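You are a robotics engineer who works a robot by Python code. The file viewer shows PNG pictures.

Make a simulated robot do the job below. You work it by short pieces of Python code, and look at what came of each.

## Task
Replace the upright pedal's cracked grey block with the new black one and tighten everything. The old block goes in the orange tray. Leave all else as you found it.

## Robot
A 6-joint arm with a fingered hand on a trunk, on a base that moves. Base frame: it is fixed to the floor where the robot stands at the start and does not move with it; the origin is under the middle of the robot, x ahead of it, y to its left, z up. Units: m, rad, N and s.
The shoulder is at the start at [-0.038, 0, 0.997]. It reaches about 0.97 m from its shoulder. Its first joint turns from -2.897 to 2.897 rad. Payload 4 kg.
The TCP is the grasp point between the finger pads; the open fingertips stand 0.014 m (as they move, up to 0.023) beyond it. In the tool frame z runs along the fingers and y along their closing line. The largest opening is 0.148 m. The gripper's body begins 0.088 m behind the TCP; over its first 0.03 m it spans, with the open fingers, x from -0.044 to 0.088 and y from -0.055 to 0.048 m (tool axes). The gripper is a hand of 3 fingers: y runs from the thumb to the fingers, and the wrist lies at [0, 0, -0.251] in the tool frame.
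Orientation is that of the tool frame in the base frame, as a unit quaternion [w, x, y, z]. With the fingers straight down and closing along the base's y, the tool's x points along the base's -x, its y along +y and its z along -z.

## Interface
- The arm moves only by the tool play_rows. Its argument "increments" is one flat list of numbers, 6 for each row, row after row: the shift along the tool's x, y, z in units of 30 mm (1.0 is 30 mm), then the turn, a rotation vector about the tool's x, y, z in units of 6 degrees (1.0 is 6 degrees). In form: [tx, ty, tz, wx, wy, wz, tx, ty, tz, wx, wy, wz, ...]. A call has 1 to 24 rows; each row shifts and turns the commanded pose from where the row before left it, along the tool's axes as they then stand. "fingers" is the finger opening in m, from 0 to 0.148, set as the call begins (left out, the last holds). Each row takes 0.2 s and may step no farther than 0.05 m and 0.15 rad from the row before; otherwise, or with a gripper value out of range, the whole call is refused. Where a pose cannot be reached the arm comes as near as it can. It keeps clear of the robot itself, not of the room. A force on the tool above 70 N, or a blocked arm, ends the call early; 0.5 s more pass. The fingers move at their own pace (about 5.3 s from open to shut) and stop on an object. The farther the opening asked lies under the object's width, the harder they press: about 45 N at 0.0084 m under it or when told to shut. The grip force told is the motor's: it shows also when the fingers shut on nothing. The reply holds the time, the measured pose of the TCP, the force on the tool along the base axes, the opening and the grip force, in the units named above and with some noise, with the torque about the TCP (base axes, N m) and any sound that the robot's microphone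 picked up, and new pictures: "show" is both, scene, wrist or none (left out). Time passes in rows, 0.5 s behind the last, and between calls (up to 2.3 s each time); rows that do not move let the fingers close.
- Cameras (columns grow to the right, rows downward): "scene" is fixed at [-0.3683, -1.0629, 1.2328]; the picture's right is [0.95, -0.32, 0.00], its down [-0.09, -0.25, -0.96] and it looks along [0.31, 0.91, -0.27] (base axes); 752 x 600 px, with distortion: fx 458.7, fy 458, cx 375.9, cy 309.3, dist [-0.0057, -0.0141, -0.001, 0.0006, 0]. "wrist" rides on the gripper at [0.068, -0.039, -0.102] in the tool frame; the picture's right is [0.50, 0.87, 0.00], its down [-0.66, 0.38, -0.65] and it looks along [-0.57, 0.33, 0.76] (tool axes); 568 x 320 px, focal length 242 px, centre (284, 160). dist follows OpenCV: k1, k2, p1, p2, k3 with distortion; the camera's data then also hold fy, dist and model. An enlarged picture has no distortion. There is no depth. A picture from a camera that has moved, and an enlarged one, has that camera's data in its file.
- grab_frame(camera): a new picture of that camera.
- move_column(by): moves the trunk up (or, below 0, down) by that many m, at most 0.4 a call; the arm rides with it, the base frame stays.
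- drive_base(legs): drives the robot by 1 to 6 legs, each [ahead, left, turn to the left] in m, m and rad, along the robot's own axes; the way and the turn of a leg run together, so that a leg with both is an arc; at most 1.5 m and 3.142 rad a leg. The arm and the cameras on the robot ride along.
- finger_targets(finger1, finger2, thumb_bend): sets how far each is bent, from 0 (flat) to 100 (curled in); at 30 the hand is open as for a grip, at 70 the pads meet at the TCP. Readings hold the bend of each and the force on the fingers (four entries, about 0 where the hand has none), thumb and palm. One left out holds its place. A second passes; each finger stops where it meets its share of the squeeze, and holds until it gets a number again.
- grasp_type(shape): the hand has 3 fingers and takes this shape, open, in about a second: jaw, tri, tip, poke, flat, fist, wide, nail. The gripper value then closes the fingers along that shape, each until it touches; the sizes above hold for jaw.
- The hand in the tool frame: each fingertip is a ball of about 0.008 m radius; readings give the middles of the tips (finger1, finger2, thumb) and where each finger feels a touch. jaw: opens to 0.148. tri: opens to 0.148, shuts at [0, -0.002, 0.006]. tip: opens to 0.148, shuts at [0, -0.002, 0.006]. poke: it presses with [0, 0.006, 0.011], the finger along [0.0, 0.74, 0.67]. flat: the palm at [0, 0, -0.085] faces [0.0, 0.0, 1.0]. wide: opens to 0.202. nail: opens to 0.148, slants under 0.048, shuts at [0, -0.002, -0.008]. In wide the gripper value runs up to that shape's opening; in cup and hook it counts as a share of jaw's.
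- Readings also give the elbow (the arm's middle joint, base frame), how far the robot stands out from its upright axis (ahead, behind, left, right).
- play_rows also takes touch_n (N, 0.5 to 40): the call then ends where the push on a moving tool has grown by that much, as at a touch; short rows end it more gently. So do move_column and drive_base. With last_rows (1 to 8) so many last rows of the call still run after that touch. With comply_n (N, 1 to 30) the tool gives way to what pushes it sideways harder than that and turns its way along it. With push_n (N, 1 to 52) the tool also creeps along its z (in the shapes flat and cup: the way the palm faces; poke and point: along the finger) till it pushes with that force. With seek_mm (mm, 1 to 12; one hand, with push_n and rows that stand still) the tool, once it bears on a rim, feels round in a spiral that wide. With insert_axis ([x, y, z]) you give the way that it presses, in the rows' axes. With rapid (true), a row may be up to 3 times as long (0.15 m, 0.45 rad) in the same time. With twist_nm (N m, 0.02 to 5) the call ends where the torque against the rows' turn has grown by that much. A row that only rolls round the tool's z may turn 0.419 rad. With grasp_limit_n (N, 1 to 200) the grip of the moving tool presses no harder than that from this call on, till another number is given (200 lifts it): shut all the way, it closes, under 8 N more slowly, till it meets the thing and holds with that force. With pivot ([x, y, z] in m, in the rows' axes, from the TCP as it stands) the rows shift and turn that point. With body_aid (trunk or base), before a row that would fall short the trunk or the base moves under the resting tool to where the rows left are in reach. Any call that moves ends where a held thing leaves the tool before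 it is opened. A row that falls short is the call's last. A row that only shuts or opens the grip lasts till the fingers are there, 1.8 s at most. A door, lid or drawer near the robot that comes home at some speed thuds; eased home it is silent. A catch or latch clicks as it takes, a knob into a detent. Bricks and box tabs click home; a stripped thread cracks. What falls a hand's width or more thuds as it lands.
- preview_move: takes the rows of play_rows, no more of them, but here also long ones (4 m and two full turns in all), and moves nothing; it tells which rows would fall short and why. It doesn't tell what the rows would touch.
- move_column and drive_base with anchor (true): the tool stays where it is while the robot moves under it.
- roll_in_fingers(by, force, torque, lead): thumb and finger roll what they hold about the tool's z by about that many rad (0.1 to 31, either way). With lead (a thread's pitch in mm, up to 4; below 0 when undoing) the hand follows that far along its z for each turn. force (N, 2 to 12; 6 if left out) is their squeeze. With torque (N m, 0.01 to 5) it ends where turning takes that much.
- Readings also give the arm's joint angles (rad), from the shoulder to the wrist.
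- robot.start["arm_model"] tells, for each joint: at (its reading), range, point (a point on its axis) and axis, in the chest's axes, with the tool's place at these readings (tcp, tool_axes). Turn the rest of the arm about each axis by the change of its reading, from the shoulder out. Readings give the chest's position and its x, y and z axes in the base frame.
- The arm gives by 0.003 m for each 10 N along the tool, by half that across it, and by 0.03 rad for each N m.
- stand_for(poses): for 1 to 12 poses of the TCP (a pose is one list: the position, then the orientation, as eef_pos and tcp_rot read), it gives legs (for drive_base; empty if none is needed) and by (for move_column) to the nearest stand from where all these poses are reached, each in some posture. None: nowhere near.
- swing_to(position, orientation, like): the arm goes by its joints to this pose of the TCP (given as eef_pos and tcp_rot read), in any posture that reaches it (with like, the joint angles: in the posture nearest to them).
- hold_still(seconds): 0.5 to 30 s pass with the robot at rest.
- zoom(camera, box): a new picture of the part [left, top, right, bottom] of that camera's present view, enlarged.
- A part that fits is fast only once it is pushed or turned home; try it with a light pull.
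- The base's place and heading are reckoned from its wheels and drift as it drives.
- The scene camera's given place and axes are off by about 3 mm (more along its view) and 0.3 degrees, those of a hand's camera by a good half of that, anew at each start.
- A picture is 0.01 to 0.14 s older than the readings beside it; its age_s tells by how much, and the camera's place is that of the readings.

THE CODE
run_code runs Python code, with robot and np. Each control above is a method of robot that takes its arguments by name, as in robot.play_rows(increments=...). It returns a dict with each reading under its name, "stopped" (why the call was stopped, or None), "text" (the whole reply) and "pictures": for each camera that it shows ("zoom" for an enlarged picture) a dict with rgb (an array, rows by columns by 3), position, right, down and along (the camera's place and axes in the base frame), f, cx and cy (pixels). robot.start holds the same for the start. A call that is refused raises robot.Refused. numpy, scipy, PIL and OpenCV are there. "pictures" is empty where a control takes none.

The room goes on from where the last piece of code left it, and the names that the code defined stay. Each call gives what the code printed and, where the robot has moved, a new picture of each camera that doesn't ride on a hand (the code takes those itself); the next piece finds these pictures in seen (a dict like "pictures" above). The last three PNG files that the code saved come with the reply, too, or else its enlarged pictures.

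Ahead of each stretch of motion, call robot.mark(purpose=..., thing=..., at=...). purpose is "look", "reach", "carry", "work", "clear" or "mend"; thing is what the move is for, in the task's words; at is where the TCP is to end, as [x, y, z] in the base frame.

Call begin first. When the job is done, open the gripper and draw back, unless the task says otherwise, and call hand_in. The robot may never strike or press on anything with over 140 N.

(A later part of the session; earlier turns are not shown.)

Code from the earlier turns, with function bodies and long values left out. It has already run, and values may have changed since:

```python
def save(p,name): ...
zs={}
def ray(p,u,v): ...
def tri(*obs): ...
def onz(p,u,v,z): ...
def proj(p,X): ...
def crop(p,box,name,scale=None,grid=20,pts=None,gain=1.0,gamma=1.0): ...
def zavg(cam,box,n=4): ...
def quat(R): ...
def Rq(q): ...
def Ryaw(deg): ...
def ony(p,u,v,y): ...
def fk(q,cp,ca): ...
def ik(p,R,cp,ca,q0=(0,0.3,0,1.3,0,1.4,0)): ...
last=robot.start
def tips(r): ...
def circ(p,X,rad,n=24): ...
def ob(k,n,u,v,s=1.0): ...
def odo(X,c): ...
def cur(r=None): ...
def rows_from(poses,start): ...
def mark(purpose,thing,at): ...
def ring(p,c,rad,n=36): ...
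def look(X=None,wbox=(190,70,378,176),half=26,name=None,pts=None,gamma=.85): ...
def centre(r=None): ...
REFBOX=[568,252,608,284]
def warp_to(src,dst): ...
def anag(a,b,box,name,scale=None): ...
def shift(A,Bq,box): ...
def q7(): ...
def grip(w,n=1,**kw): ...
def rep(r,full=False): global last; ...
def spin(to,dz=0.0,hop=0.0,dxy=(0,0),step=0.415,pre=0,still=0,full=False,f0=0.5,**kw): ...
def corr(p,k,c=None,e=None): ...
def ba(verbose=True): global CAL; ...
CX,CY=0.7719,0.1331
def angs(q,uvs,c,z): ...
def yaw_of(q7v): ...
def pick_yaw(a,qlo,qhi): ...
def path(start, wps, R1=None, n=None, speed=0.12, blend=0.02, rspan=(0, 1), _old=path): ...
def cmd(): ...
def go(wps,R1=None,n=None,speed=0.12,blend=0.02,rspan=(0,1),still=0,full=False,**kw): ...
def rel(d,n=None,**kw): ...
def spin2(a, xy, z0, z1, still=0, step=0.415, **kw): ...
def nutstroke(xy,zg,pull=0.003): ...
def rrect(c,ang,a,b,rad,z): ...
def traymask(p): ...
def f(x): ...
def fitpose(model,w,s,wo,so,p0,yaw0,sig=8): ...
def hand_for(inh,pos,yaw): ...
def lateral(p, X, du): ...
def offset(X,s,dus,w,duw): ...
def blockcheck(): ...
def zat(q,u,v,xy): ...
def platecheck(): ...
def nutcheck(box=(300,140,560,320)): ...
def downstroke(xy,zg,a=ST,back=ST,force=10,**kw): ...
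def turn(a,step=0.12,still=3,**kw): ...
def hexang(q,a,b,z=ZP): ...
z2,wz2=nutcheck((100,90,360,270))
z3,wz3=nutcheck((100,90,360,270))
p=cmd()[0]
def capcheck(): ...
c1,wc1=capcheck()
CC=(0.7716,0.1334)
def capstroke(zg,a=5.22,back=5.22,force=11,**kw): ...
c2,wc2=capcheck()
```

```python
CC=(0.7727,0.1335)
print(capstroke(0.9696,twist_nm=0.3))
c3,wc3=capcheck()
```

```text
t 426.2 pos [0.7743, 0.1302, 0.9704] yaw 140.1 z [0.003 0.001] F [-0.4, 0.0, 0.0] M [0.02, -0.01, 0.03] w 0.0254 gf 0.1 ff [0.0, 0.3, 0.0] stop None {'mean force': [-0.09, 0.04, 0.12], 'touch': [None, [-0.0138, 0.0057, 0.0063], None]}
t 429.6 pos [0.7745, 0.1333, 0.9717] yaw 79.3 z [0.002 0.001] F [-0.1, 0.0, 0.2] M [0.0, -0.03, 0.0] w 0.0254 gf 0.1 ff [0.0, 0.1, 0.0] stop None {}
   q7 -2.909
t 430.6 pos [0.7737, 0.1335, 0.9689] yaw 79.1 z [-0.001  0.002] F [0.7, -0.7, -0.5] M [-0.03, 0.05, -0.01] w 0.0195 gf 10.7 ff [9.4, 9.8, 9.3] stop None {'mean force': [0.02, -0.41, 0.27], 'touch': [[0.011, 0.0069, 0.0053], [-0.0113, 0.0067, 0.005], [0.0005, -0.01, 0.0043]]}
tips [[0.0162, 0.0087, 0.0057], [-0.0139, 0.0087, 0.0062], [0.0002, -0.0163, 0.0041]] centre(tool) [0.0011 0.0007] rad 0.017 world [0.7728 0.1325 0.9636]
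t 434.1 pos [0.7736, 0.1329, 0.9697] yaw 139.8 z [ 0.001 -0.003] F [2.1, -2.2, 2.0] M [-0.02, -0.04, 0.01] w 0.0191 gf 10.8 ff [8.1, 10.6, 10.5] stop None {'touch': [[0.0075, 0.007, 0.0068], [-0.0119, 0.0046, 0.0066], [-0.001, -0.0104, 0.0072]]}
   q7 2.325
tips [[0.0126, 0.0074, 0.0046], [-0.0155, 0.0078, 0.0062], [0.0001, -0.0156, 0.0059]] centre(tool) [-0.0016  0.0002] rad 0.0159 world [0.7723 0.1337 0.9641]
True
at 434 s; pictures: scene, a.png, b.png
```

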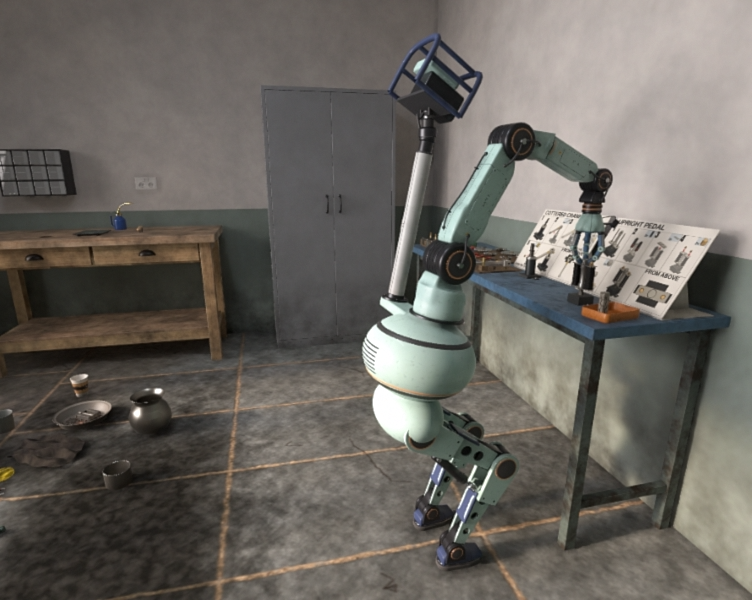

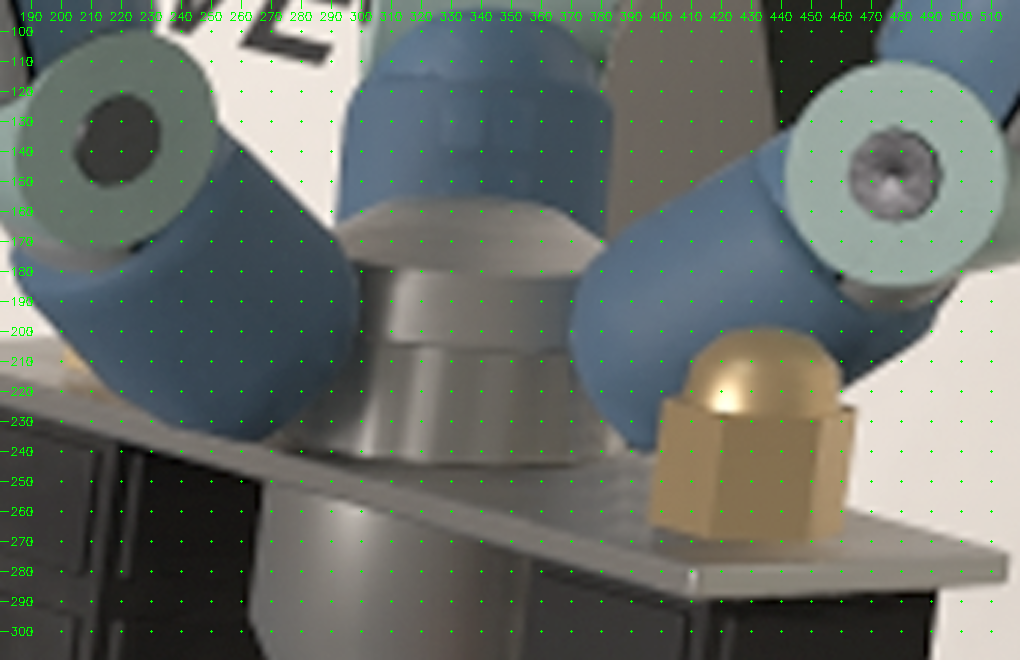

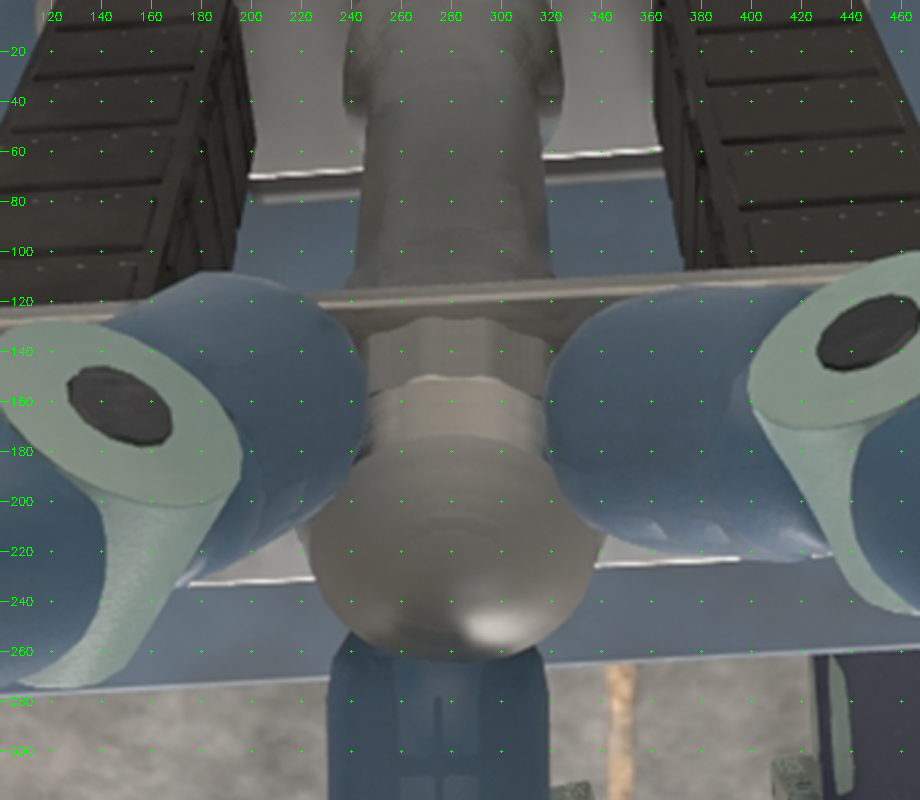

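```python
CC=(0.7724,0.1335)
grip(0.026)
spin2(-5.22,CC,0.976,0.9692)
grip(0.0,grasp_limit_n=14);centre()
if 0.015<last['grip_width']<0.024:
    r=turn(4.4,step=0.2,still=2,twist_nm=0.2);centre()
c4,wc4=capcheck()
```

```text
t 435.0 pos [0.7713, 0.1341, 0.9693] yaw 139.9 z [-0.001 -0.004] F [-0.5, -0.1, -0.4] M [-0.01, -0.05, -0.01] w 0.0247 gf 0.1 ff [0.2, 0.0, 0.0] stop None {'mean force': [1.34, -0.77, 1.41]}
t 438.3 pos [0.7722, 0.1336, 0.9693] yaw 79.3 z [-0.003  0.003] F [-0.2, 0.2, 0.4] M [0.01, -0.03, 0.01] w 0.0257 gf 0.1 ff [0.3, 0.0, 0.1] stop None {}
   q7 -2.908
t 439.3 pos [0.7728, 0.1329, 0.9702] yaw 79.0 z [-0.001  0.004] F [-0.2, 0.6, 0.8] M [0.0, -0.02, -0.02] w 0.0201 gf 14.3 ff [12.1, 11.7, 12.6] stop None {'mean force': [-0.24, -0.4, 0.52], 'touch': [[0.0117, 0.0061, 0.0051], [-0.0098, 0.0047, 0.0051], [-0.0008, -0.0113, 0.0053]]}
tips [[0.015, 0.0095, 0.0051], [-0.0141, 0.0085, 0.0048], [0.0002, -0.0176, 0.0056]] centre(tool) [ 0.0008 -0.0003] rad 0.0173 world [0.773  0.1321 0.965 ]
t 445.1 pos [0.7726, 0.1373, 0.9721] yaw -155.8 z [-0.002  0.002] F [0.8, 8.7, 1.4] M [0.06, 0.0, 0.08] w 0.019 gf 14.3 ff [9.9, 8.4, 9.1] stop stopped in row 21: the torque grew by the amount asked; the commanded pose is now the measured one {'touch': [[0.0083, 0.0071, 0.0068], [-0.007, -0.0068, 0.003], [-0.0032, -0.0083, 0.0027]], 'stopped in row 21': 'the torque grew by the amount asked; the commanded pose is now the measured one'}
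   q7 1.199
tips [[0.0128, 0.0086, 0.0047], [-0.0114, -0.0094, -0.0007], [-0.0001, -0.0117, 0.0029]] centre(tool) [-0.0027  0.0042] rad 0.0161 world [0.7718 0.1323 0.9698]
at 445 s; pictures: scene, a.png, b.png
```

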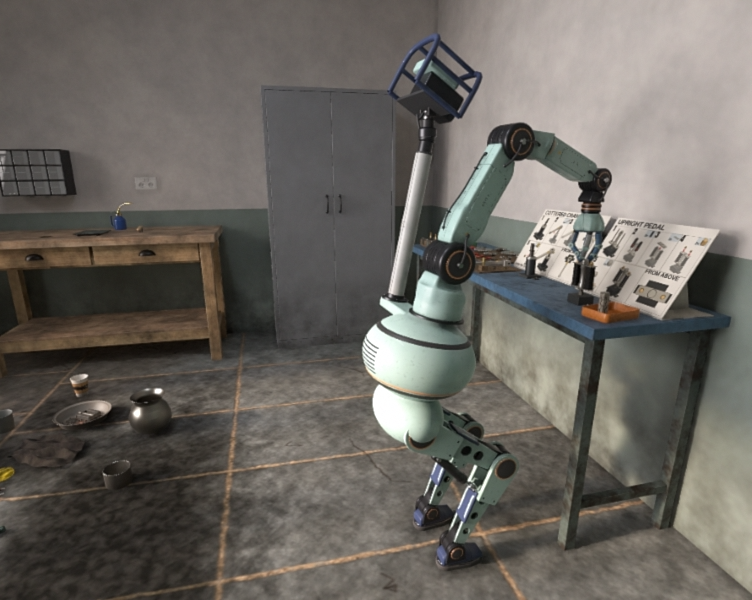

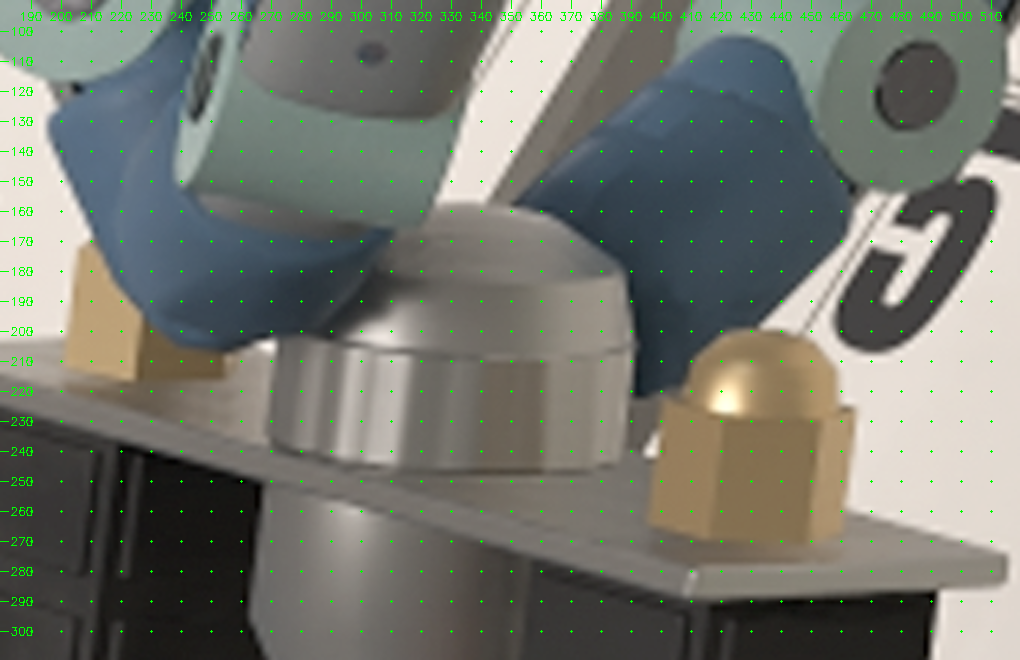

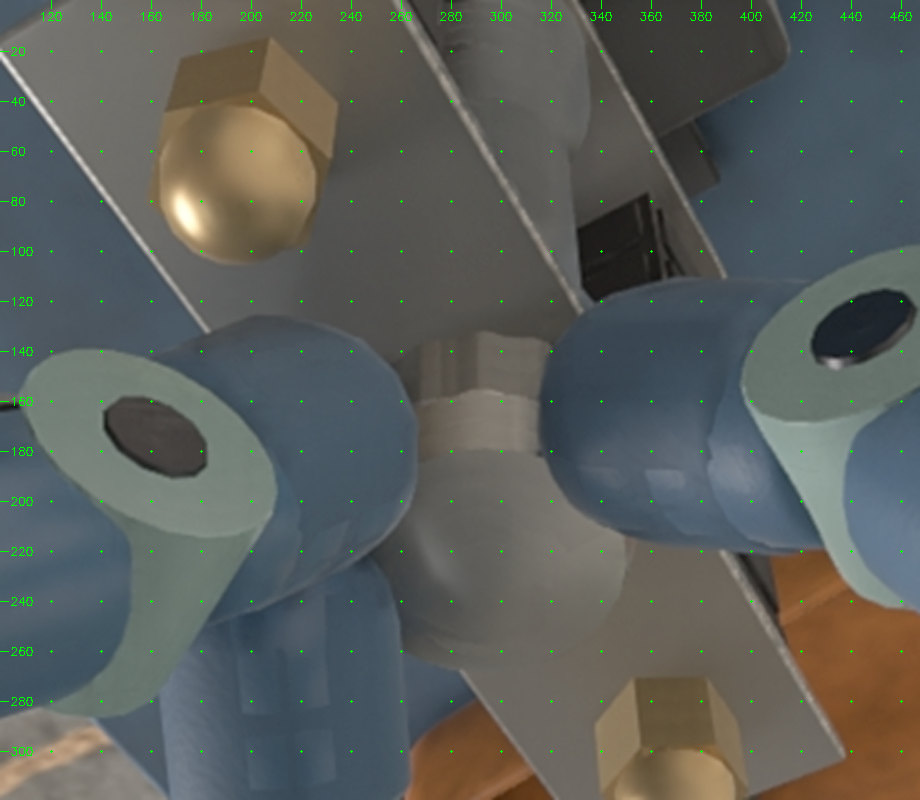

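```python
print(list(zs.keys()),REFBOX)
c4=zavg('scene',REFBOX,6)
o=dict(c4);o['rgb']=warp_to(zs['s2'],c4)
crop(o,(180,130,520,310),'a.png',scale=3,grid=10,gamma=.75)
anag(zs['s2'],c4,(180,130,520,310),'b.png',3)
```

```text
['ped', 'sheet', 'w0', 's0', 's1', 'blk', 'hand', 'body', 'w1p', 'w1b', 'w1t', 'hand1', 'w2p', 's2', 'w2f', 'v3s', 'v3w', 'v4s', 'v4w', 'v5s', 'v5w', 'v6w', 'v7s', 'v7w', 'nocap', 'v8s', 'v8w', 'capw', 'v9s', 'v9w', 'v10s', 'v10w', 'v11s', 'v11w', 'v12s', 'v12w', 'v13s', 'v13w', 'v14s', 'v14w', 'v15s', 'v15w', 'v16s', 'v16w', 'rodF', 'v17s', 'v17w', 'nfw', 'v18s', 'v18w', 'v19s', 'v19w', 'v20s', 'v20w', 'v21s', 'v21w', 'v22s', 'v22w', 'rods', 'v23s', 'v23w', 'nnw', 'v24s', 'v24w', 'v25s', 'v25w', 'v26s', 'v26w', 'trs', 'v27s', 'v27w', 'v28s', 'v28w', 'v29s', 'v29w', 'v30s', 'v30w', 'v31s', 'v31w', 'v32s', 'v32w', 'v33s', 'v33w', 'v34s', 'v34w', 'v35s', 'v35w', 'v36s', 'v36w', 'v37s', 'v37w', 'v38s', 'v38w', 'v39s', 'v39w', 'v40s', 'v40w', 'v41s', 'v41w', 'v42s', 'v42w', 'v43s', 'v43w', 'v44s', 'v44w', 'v44z', 'v45s', 'v45w', 'plate2', 'v46s', 'v46w', 'v47s', 'v47w', 'v48s', 'v48w', 'n_before', 'v50s', 'v50w', 'nutN_done', 'v51s', 'v51w', 'v52s', 'v52w', 'capgs', 'capgw', 'caphs', 'caphw'] [568, 252, 608, 284]
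at 445 s; pictures: a.png, b.png
```

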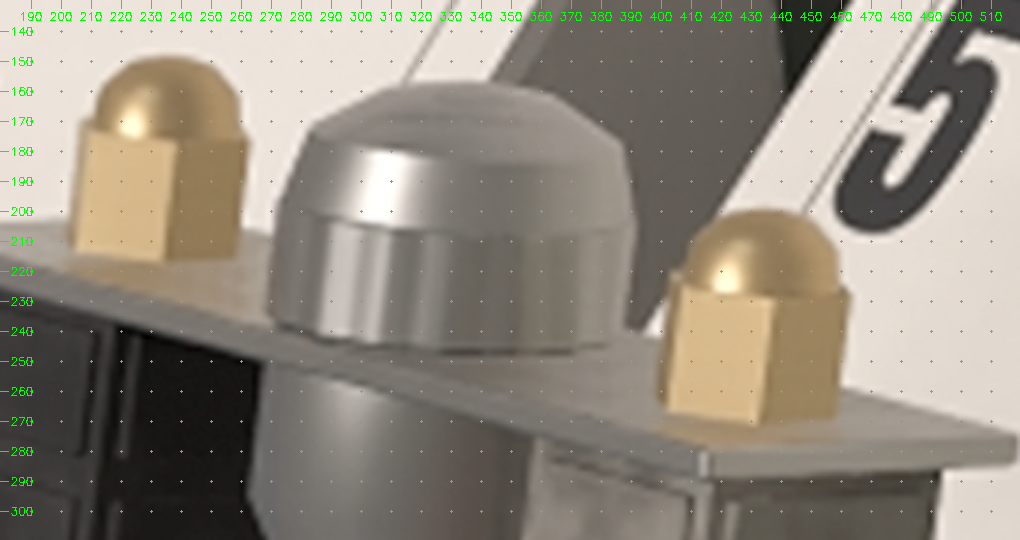

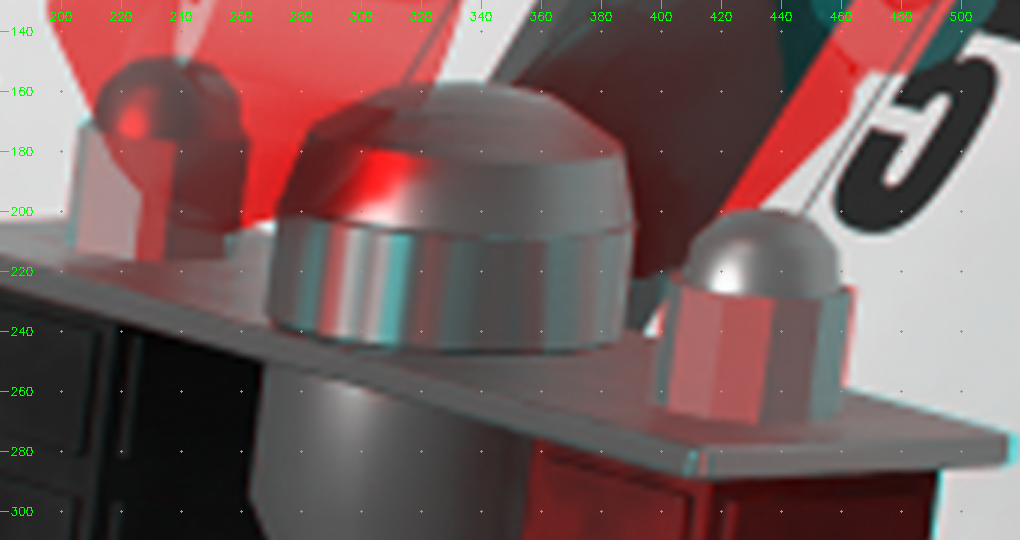

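```python
def edge(img,us,v0,v1):
    g=img.astype(float).mean(2)[v0:v1,us[0]:us[1]].mean(1)
    a=g[:3].mean();b=g[-3:].mean();return v0+((g-b)/(a-b)).sum()
for nm,im in [('orig s2',o['rgb']),('orig ped',warp_to(zs['ped'],c4)),('now',c4['rgb']),('c3',c3['rgb']),('z2',z2['rgb']),('z3',z3['rgb']),('caph',warp_to(zs['caphs'],c4))]:
    print(nm,'near dome',round(edge(im,(428,440),191,207),2),'far dome',round(edge(im,(231,238),141,156),2),'far hex top L',round(edge(im,(206,209),163,178),2),'cap top',round(edge(im,(330,340),149,165),2))
print('px/mm',abs(proj(corr(c4,'s'),[CX,CY,0.97])[1]-proj(corr(c4,'s'),[CX,CY,0.971])[1]))
```

```text
orig s2 near dome 199.95 far dome 149.12 far hex top L 169.77 cap top 157.69
orig ped near dome 199.16 far dome 148.33 far hex top L 169.25 cap top 157.08
now near dome 190.92 far dome 151.57 far hex top L 173.57 cap top 158.07
c3 near dome 203.06 far dome 144.95 far hex top L 209.5 cap top 157.66
z2 near dome 200.14 far dome 149.06 far hex top L 173.2 cap top 154.31
z3 near dome 199.66 far dome 147.33 far hex top L 169.28 cap top 164.72
caph near dome 198.66 far dome 147.95 far hex top L 170.97 cap top 158.48
px/mm 4.537224364099416
at 445 s; pictures: none, as the robot has not moved
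```

```python
mark('clear','cap',[0.68,0.134,1.08])
r=go([0.7724,0.1338,0.9735],None,n=1,still=2,fingers=0.027)
r=go([[0.7724,0.1338,1.045],[0.68,0.134,1.08]],None,n=10,blend=0.03,fingers=0.07)
f1=zavg('scene',REFBOX,6)
crop(f1,(120,110,560,400),'a.png',scale=2.4,grid=20,gamma=.75)
f2=zavg('scene',[535,245,655,341],5);crop(f2,(0,0,752,600),'b.png',scale=1.5,grid=None,gamma=.7)
w=robot.grab_frame(camera='wrist')['pictures']['wrist'];crop(w,(0,0,568,320),'c.png',scale=2,grid=None,gamma=.75)
for nm,im in [('orig s2',o['rgb']),('now',f1['rgb'])]:
    print(nm,'near dome',round(edge(im,(428,440),191,207),2),'far dome',round(edge(im,(231,238),141,156),2),'cap top',round(edge(im,(330,340),149,165),2))
```

```text
t 446.1 pos [0.7722, 0.1333, 0.9735] yaw -155.8 z [-0.004 -0.001] F [-0.5, 0.9, 1.0] M [-0.02, 0.0, 0.04] w 0.0253 gf 0.1 ff [0.1, 0.1, 0.8] stop None {'mean force': [0.73, 2.05, 0.45], 'touch': [None, None, [0.0007, -0.0093, 0.0055]]}
t 448.5 pos [0.6813, 0.1345, 1.0806] yaw -155.6 z [-0.002 -0.   ] F [0.0, -0.6, 0.2] M [0.01, -0.04, -0.02] w 0.0691 gf 0.1 ff [0.1, 0.0, 0.0] stop None {}
orig s2 near dome 199.95 far dome 149.12 cap top 157.69
now near dome 199.91 far dome 149.14 cap top 157.56
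at 448 s; pictures: scene, a.png, b.png, c.png
```

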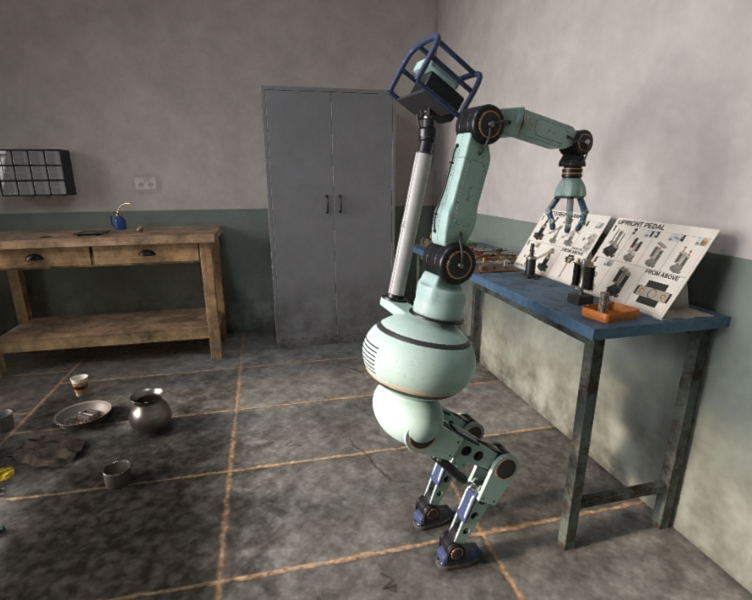

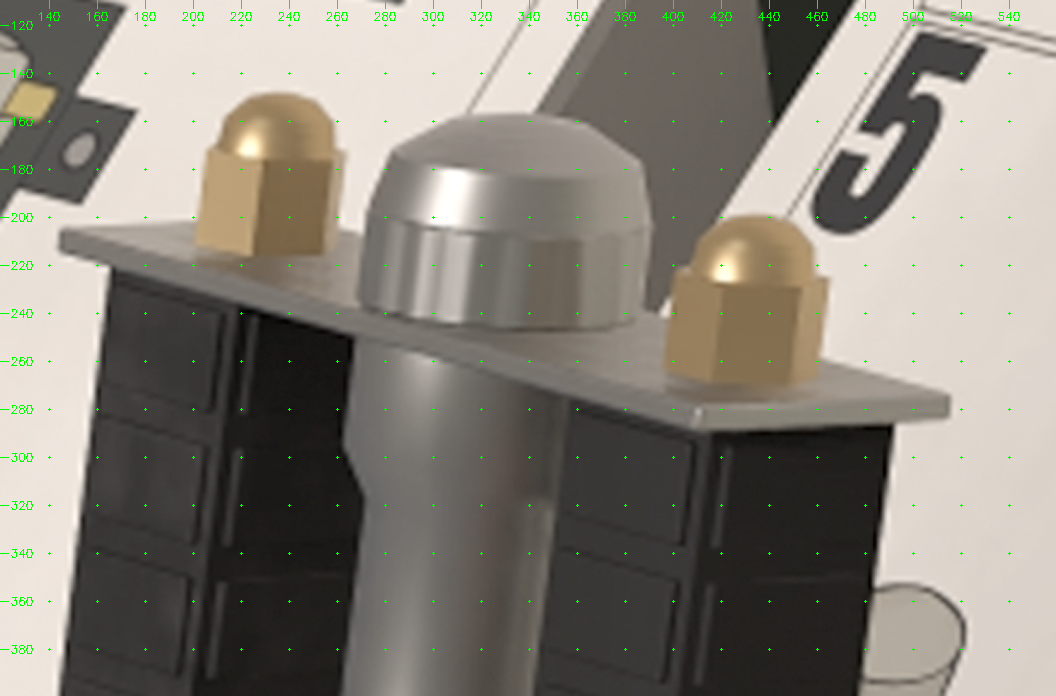

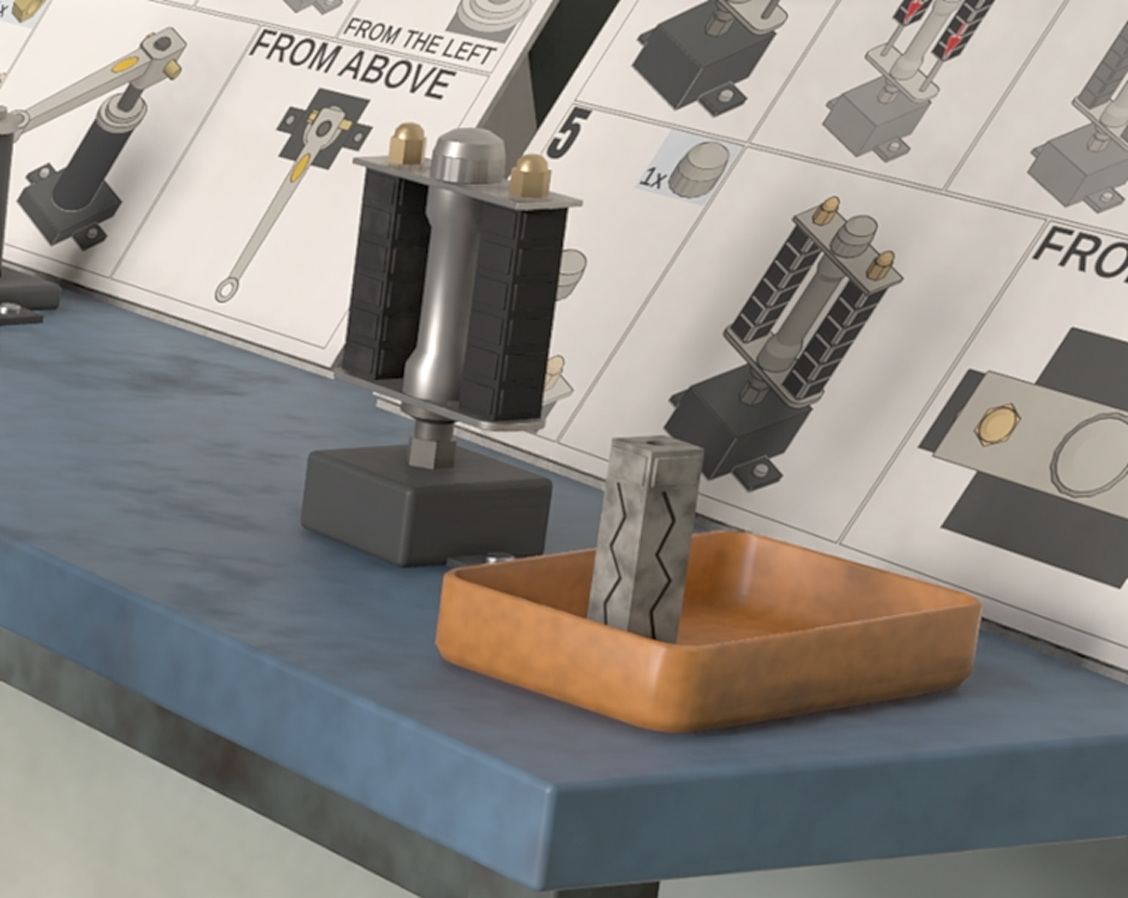

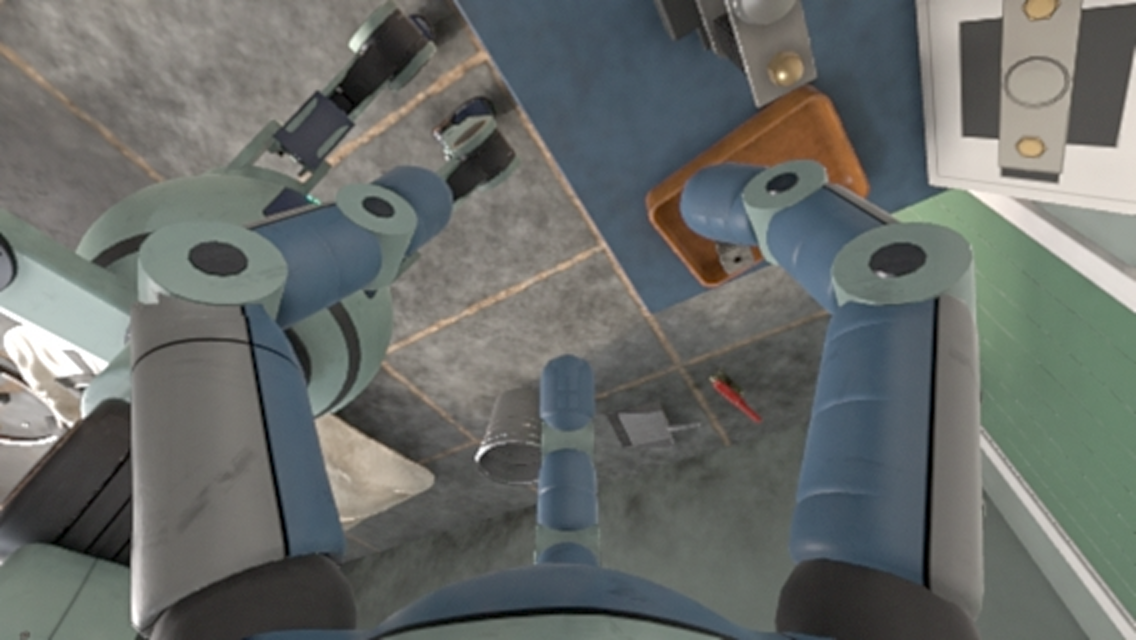

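```python
s0=robot.start['pictures']['scene']
def boxof(p):
    k=p['f']/s0['f'];l=s0['cx']-p['cx']/k;t=s0['cy']-p['cy']/k;return np.array([l,t,l+752/k,t+600/k])
off=np.array(REFBOX)-boxof(f1);print(boxof(f1),boxof(zs['s2']),boxof(zs['ped']))
for key in ['s2','ped']:
    b=boxof(zs[key]);b=b+np.array([(off[0]+off[2])/2,(off[1]+off[3])/2]*2)
    n=zavg('scene',b,8);print(key,b.round(1),n['f'],zs[key]['f'],n['cx'],zs[key]['cx'],n['cy'],zs[key]['cy'])
    for nm,im in [('orig',warp_to(zs[key],f1)),('now',warp_to(n,f1))]:
        print('  ',nm,'near',round(edge(im,(428,440),191,207),2),'far',round(edge(im,(231,238),141,156),2),'cap top',[round(edge(im,u,v-8,v+8),2) for u,v in [((330,340),157),((300,310),161),((352,364),160),((320,330),157)]],'plate end',round(edge(im,(150,190),196,210),2))
    if key=='s2':
        q=dict(f1);q['rgb']=np.vstack([warp_to(zs[key],f1)[140:280],warp_to(n,f1)[140:280],c4['rgb'][140:280],f1['rgb'][140:280]]);crop(q,(180,0,500,560),'a.png',scale=2.2,grid=20,gamma=.75)
now=robot.grab_frame(camera='scene')['pictures']['scene'];anag(s0,now,(400,180,752,380),'b.png',3)
```

```text
[563.1993 248.1161 613.1671 287.984 ] [558.0807 224.813  622.4453 276.1677] [553.0268 251.973  623.5138 308.2127]
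s2 [557.9 224.8 622.3 276.1] 5324.1 5359.2 -2113.6 -2128.5 983.6 987.1
   orig near 199.95 far 149.12 cap top [np.float64(157.69), np.float64(161.56), np.float64(159.41), np.float64(158.22)] plate end 204.66
   now near 199.16 far 148.46 cap top [np.float64(156.87), np.float64(160.9), np.float64(158.47), np.float64(157.43)] plate end 203.51
ped [552.8 251.9 623.3 308.2] 4857.2 4893.7 -1873.3 -1889.7 608.8 611.6
   orig near 199.16 far 148.33 cap top [np.float64(157.08), np.float64(161.27), np.float64(158.91), np.float64(157.62)] plate end 204.16
   now near 199.78 far 148.92 cap top [np.float64(157.54), np.float64(161.31), np.float64(159.17), np.float64(158.13)] plate end 203.97
at 448 s; pictures: a.png, b.png
```

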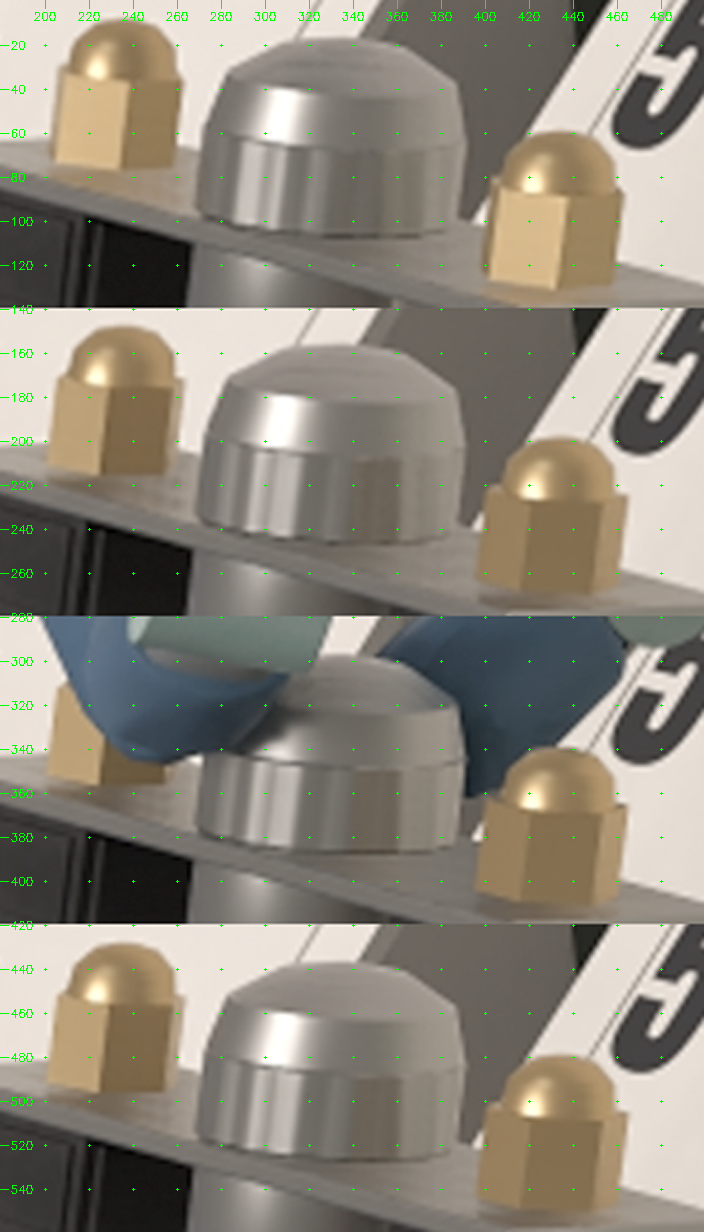

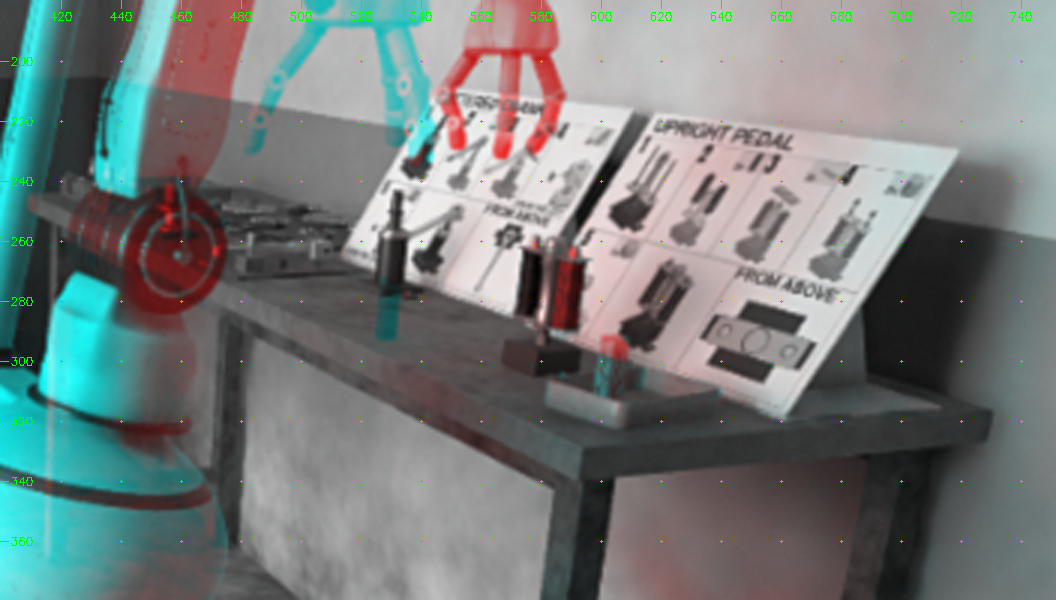

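```python
from scipy import ndimage, optimize
def G(im,s=1.2): return ndimage.gaussian_filter(im.astype(float).mean(2),s)
def shift(a,b,box,two=True):
    l,t,r_,b_=box;A=G(a);B=G(b)
    if not two: A=np.gradient(A,axis=0);B=np.gradient(B,axis=0)
    A=A[t:b_,l:r_];yy,xx=np.mgrid[t:b_,l:r_].astype(float);Bs=ndimage.spline_filter(B)
    def c(d):
        P=ndimage.map_coordinates(Bs,[yy+d[1],xx+(d[0] if two else 0)],prefilter=False);return -np.corrcoef(A.ravel(),P.ravel())[0,1]
    d0=min(np.arange(-2,7,1.),key=lambda y:c([0,y]))
    res=optimize.minimize(c,[0,d0],method='Nelder-Mead',options=dict(xatol=.005,initial_simplex=[[0,d0],[.5,d0],[0,d0+.5]]));return round(res.x[1],2),round(-res.fun,3)
for nm,a,b in [('c1-c2',c1,c2),('c2-c3',c2,c3),('c3-c4',c3,c4),('c3-f1',c3,f1),('c4-f1',c4,f1)]:
    print(nm,[shift(a['rgb'],b['rgb'],bx,False) for bx in [(310,165,365,190),(310,190,365,214)]])
for key in ['s2','ped','s1','s0']:
    try: a=warp_to(zs[key],f1)
    except Exception as e: continue
    print(key,round(zs[key]['f']),'bg5',shift(a,f1['rgb'],(470,120,540,215)),'bgL',shift(a,f1['rgb'],(120,125,175,200)),'far',shift(a,f1['rgb'],(205,140,265,168)),'near',shift(a,f1['rgb'],(420,192,456,218)),'cap',shift(a,f1['rgb'],(280,148,390,192)),shift(a,f1['rgb'],(285,150,385,190),False))
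```

```text
c1-c2 [(np.float64(4.0), np.float64(0.873)), (np.float64(3.76), np.float64(0.719))]
c2-c3 [(np.float64(4.23), np.float64(0.87)), (np.float64(4.1), np.float64(0.753))]
c3-c4 [(np.float64(9.2), np.float64(0.517)), (np.float64(1.87), np.float64(0.513))]
c3-f1 [(np.float64(0.75), np.float64(0.538)), (np.float64(1.59), np.float64(0.616))]
c4-f1 [(np.float64(7.84), np.float64(-0.004)), (np.float64(-0.3), np.float64(0.674))]
s2 5359 bg5 (np.float64(-0.24), np.float64(1.0)) bgL (np.float64(-0.24), np.float64(1.0)) far (np.float64(0.06), np.float64(0.999)) near (np.float64(-0.04), np.float64(0.997)) cap (np.float64(-0.03), np.float64(0.998)) (np.float64(-0.04), np.float64(0.993))
ped 4894 bg5 (np.float64(0.19), np.float64(0.999)) bgL (np.float64(0.24), np.float64(1.0)) far (np.float64(1.15), np.float64(0.978)) near (np.float64(1.17), np.float64(0.975)) cap (np.float64(0.58), np.float64(0.984)) (np.float64(0.5), np.float64(0.975))
numpy/lib/_function_base_impl.py:3065: RuntimeWarning: invalid value encountered in divide
  c /= stddev[:, None]
numpy/lib/_function_base_impl.py:3066: RuntimeWarning: invalid value encountered in divide
  c /= stddev[None, :]
s1 5665 bg5 (np.float64(-2.0), np.float64(nan)) bgL (np.float64(-2.0), np.float64(nan)) far (np.float64(-2.0), np.float64(nan)) near (np.float64(-2.0), np.float64(nan)) cap (np.float64(-2.0), np.float64(nan)) (np.float64(-2.0), np.float64(nan))
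s0 2638 bg5 (np.float64(0.5), np.float64(0.995)) bgL (np.float64(0.5), np.float64(0.997)) far (np.float64(1.29), np.float64(0.973)) near (np.float64(1.35), np.float64(0.965)) cap (np.float64(0.95), np.float64(0.983)) (np.float64(0.91), np.float64(0.965))
at 448 s; pictures: none, as the robot has not moved
```

Request:
hand_in()

```text
Handed in.
```

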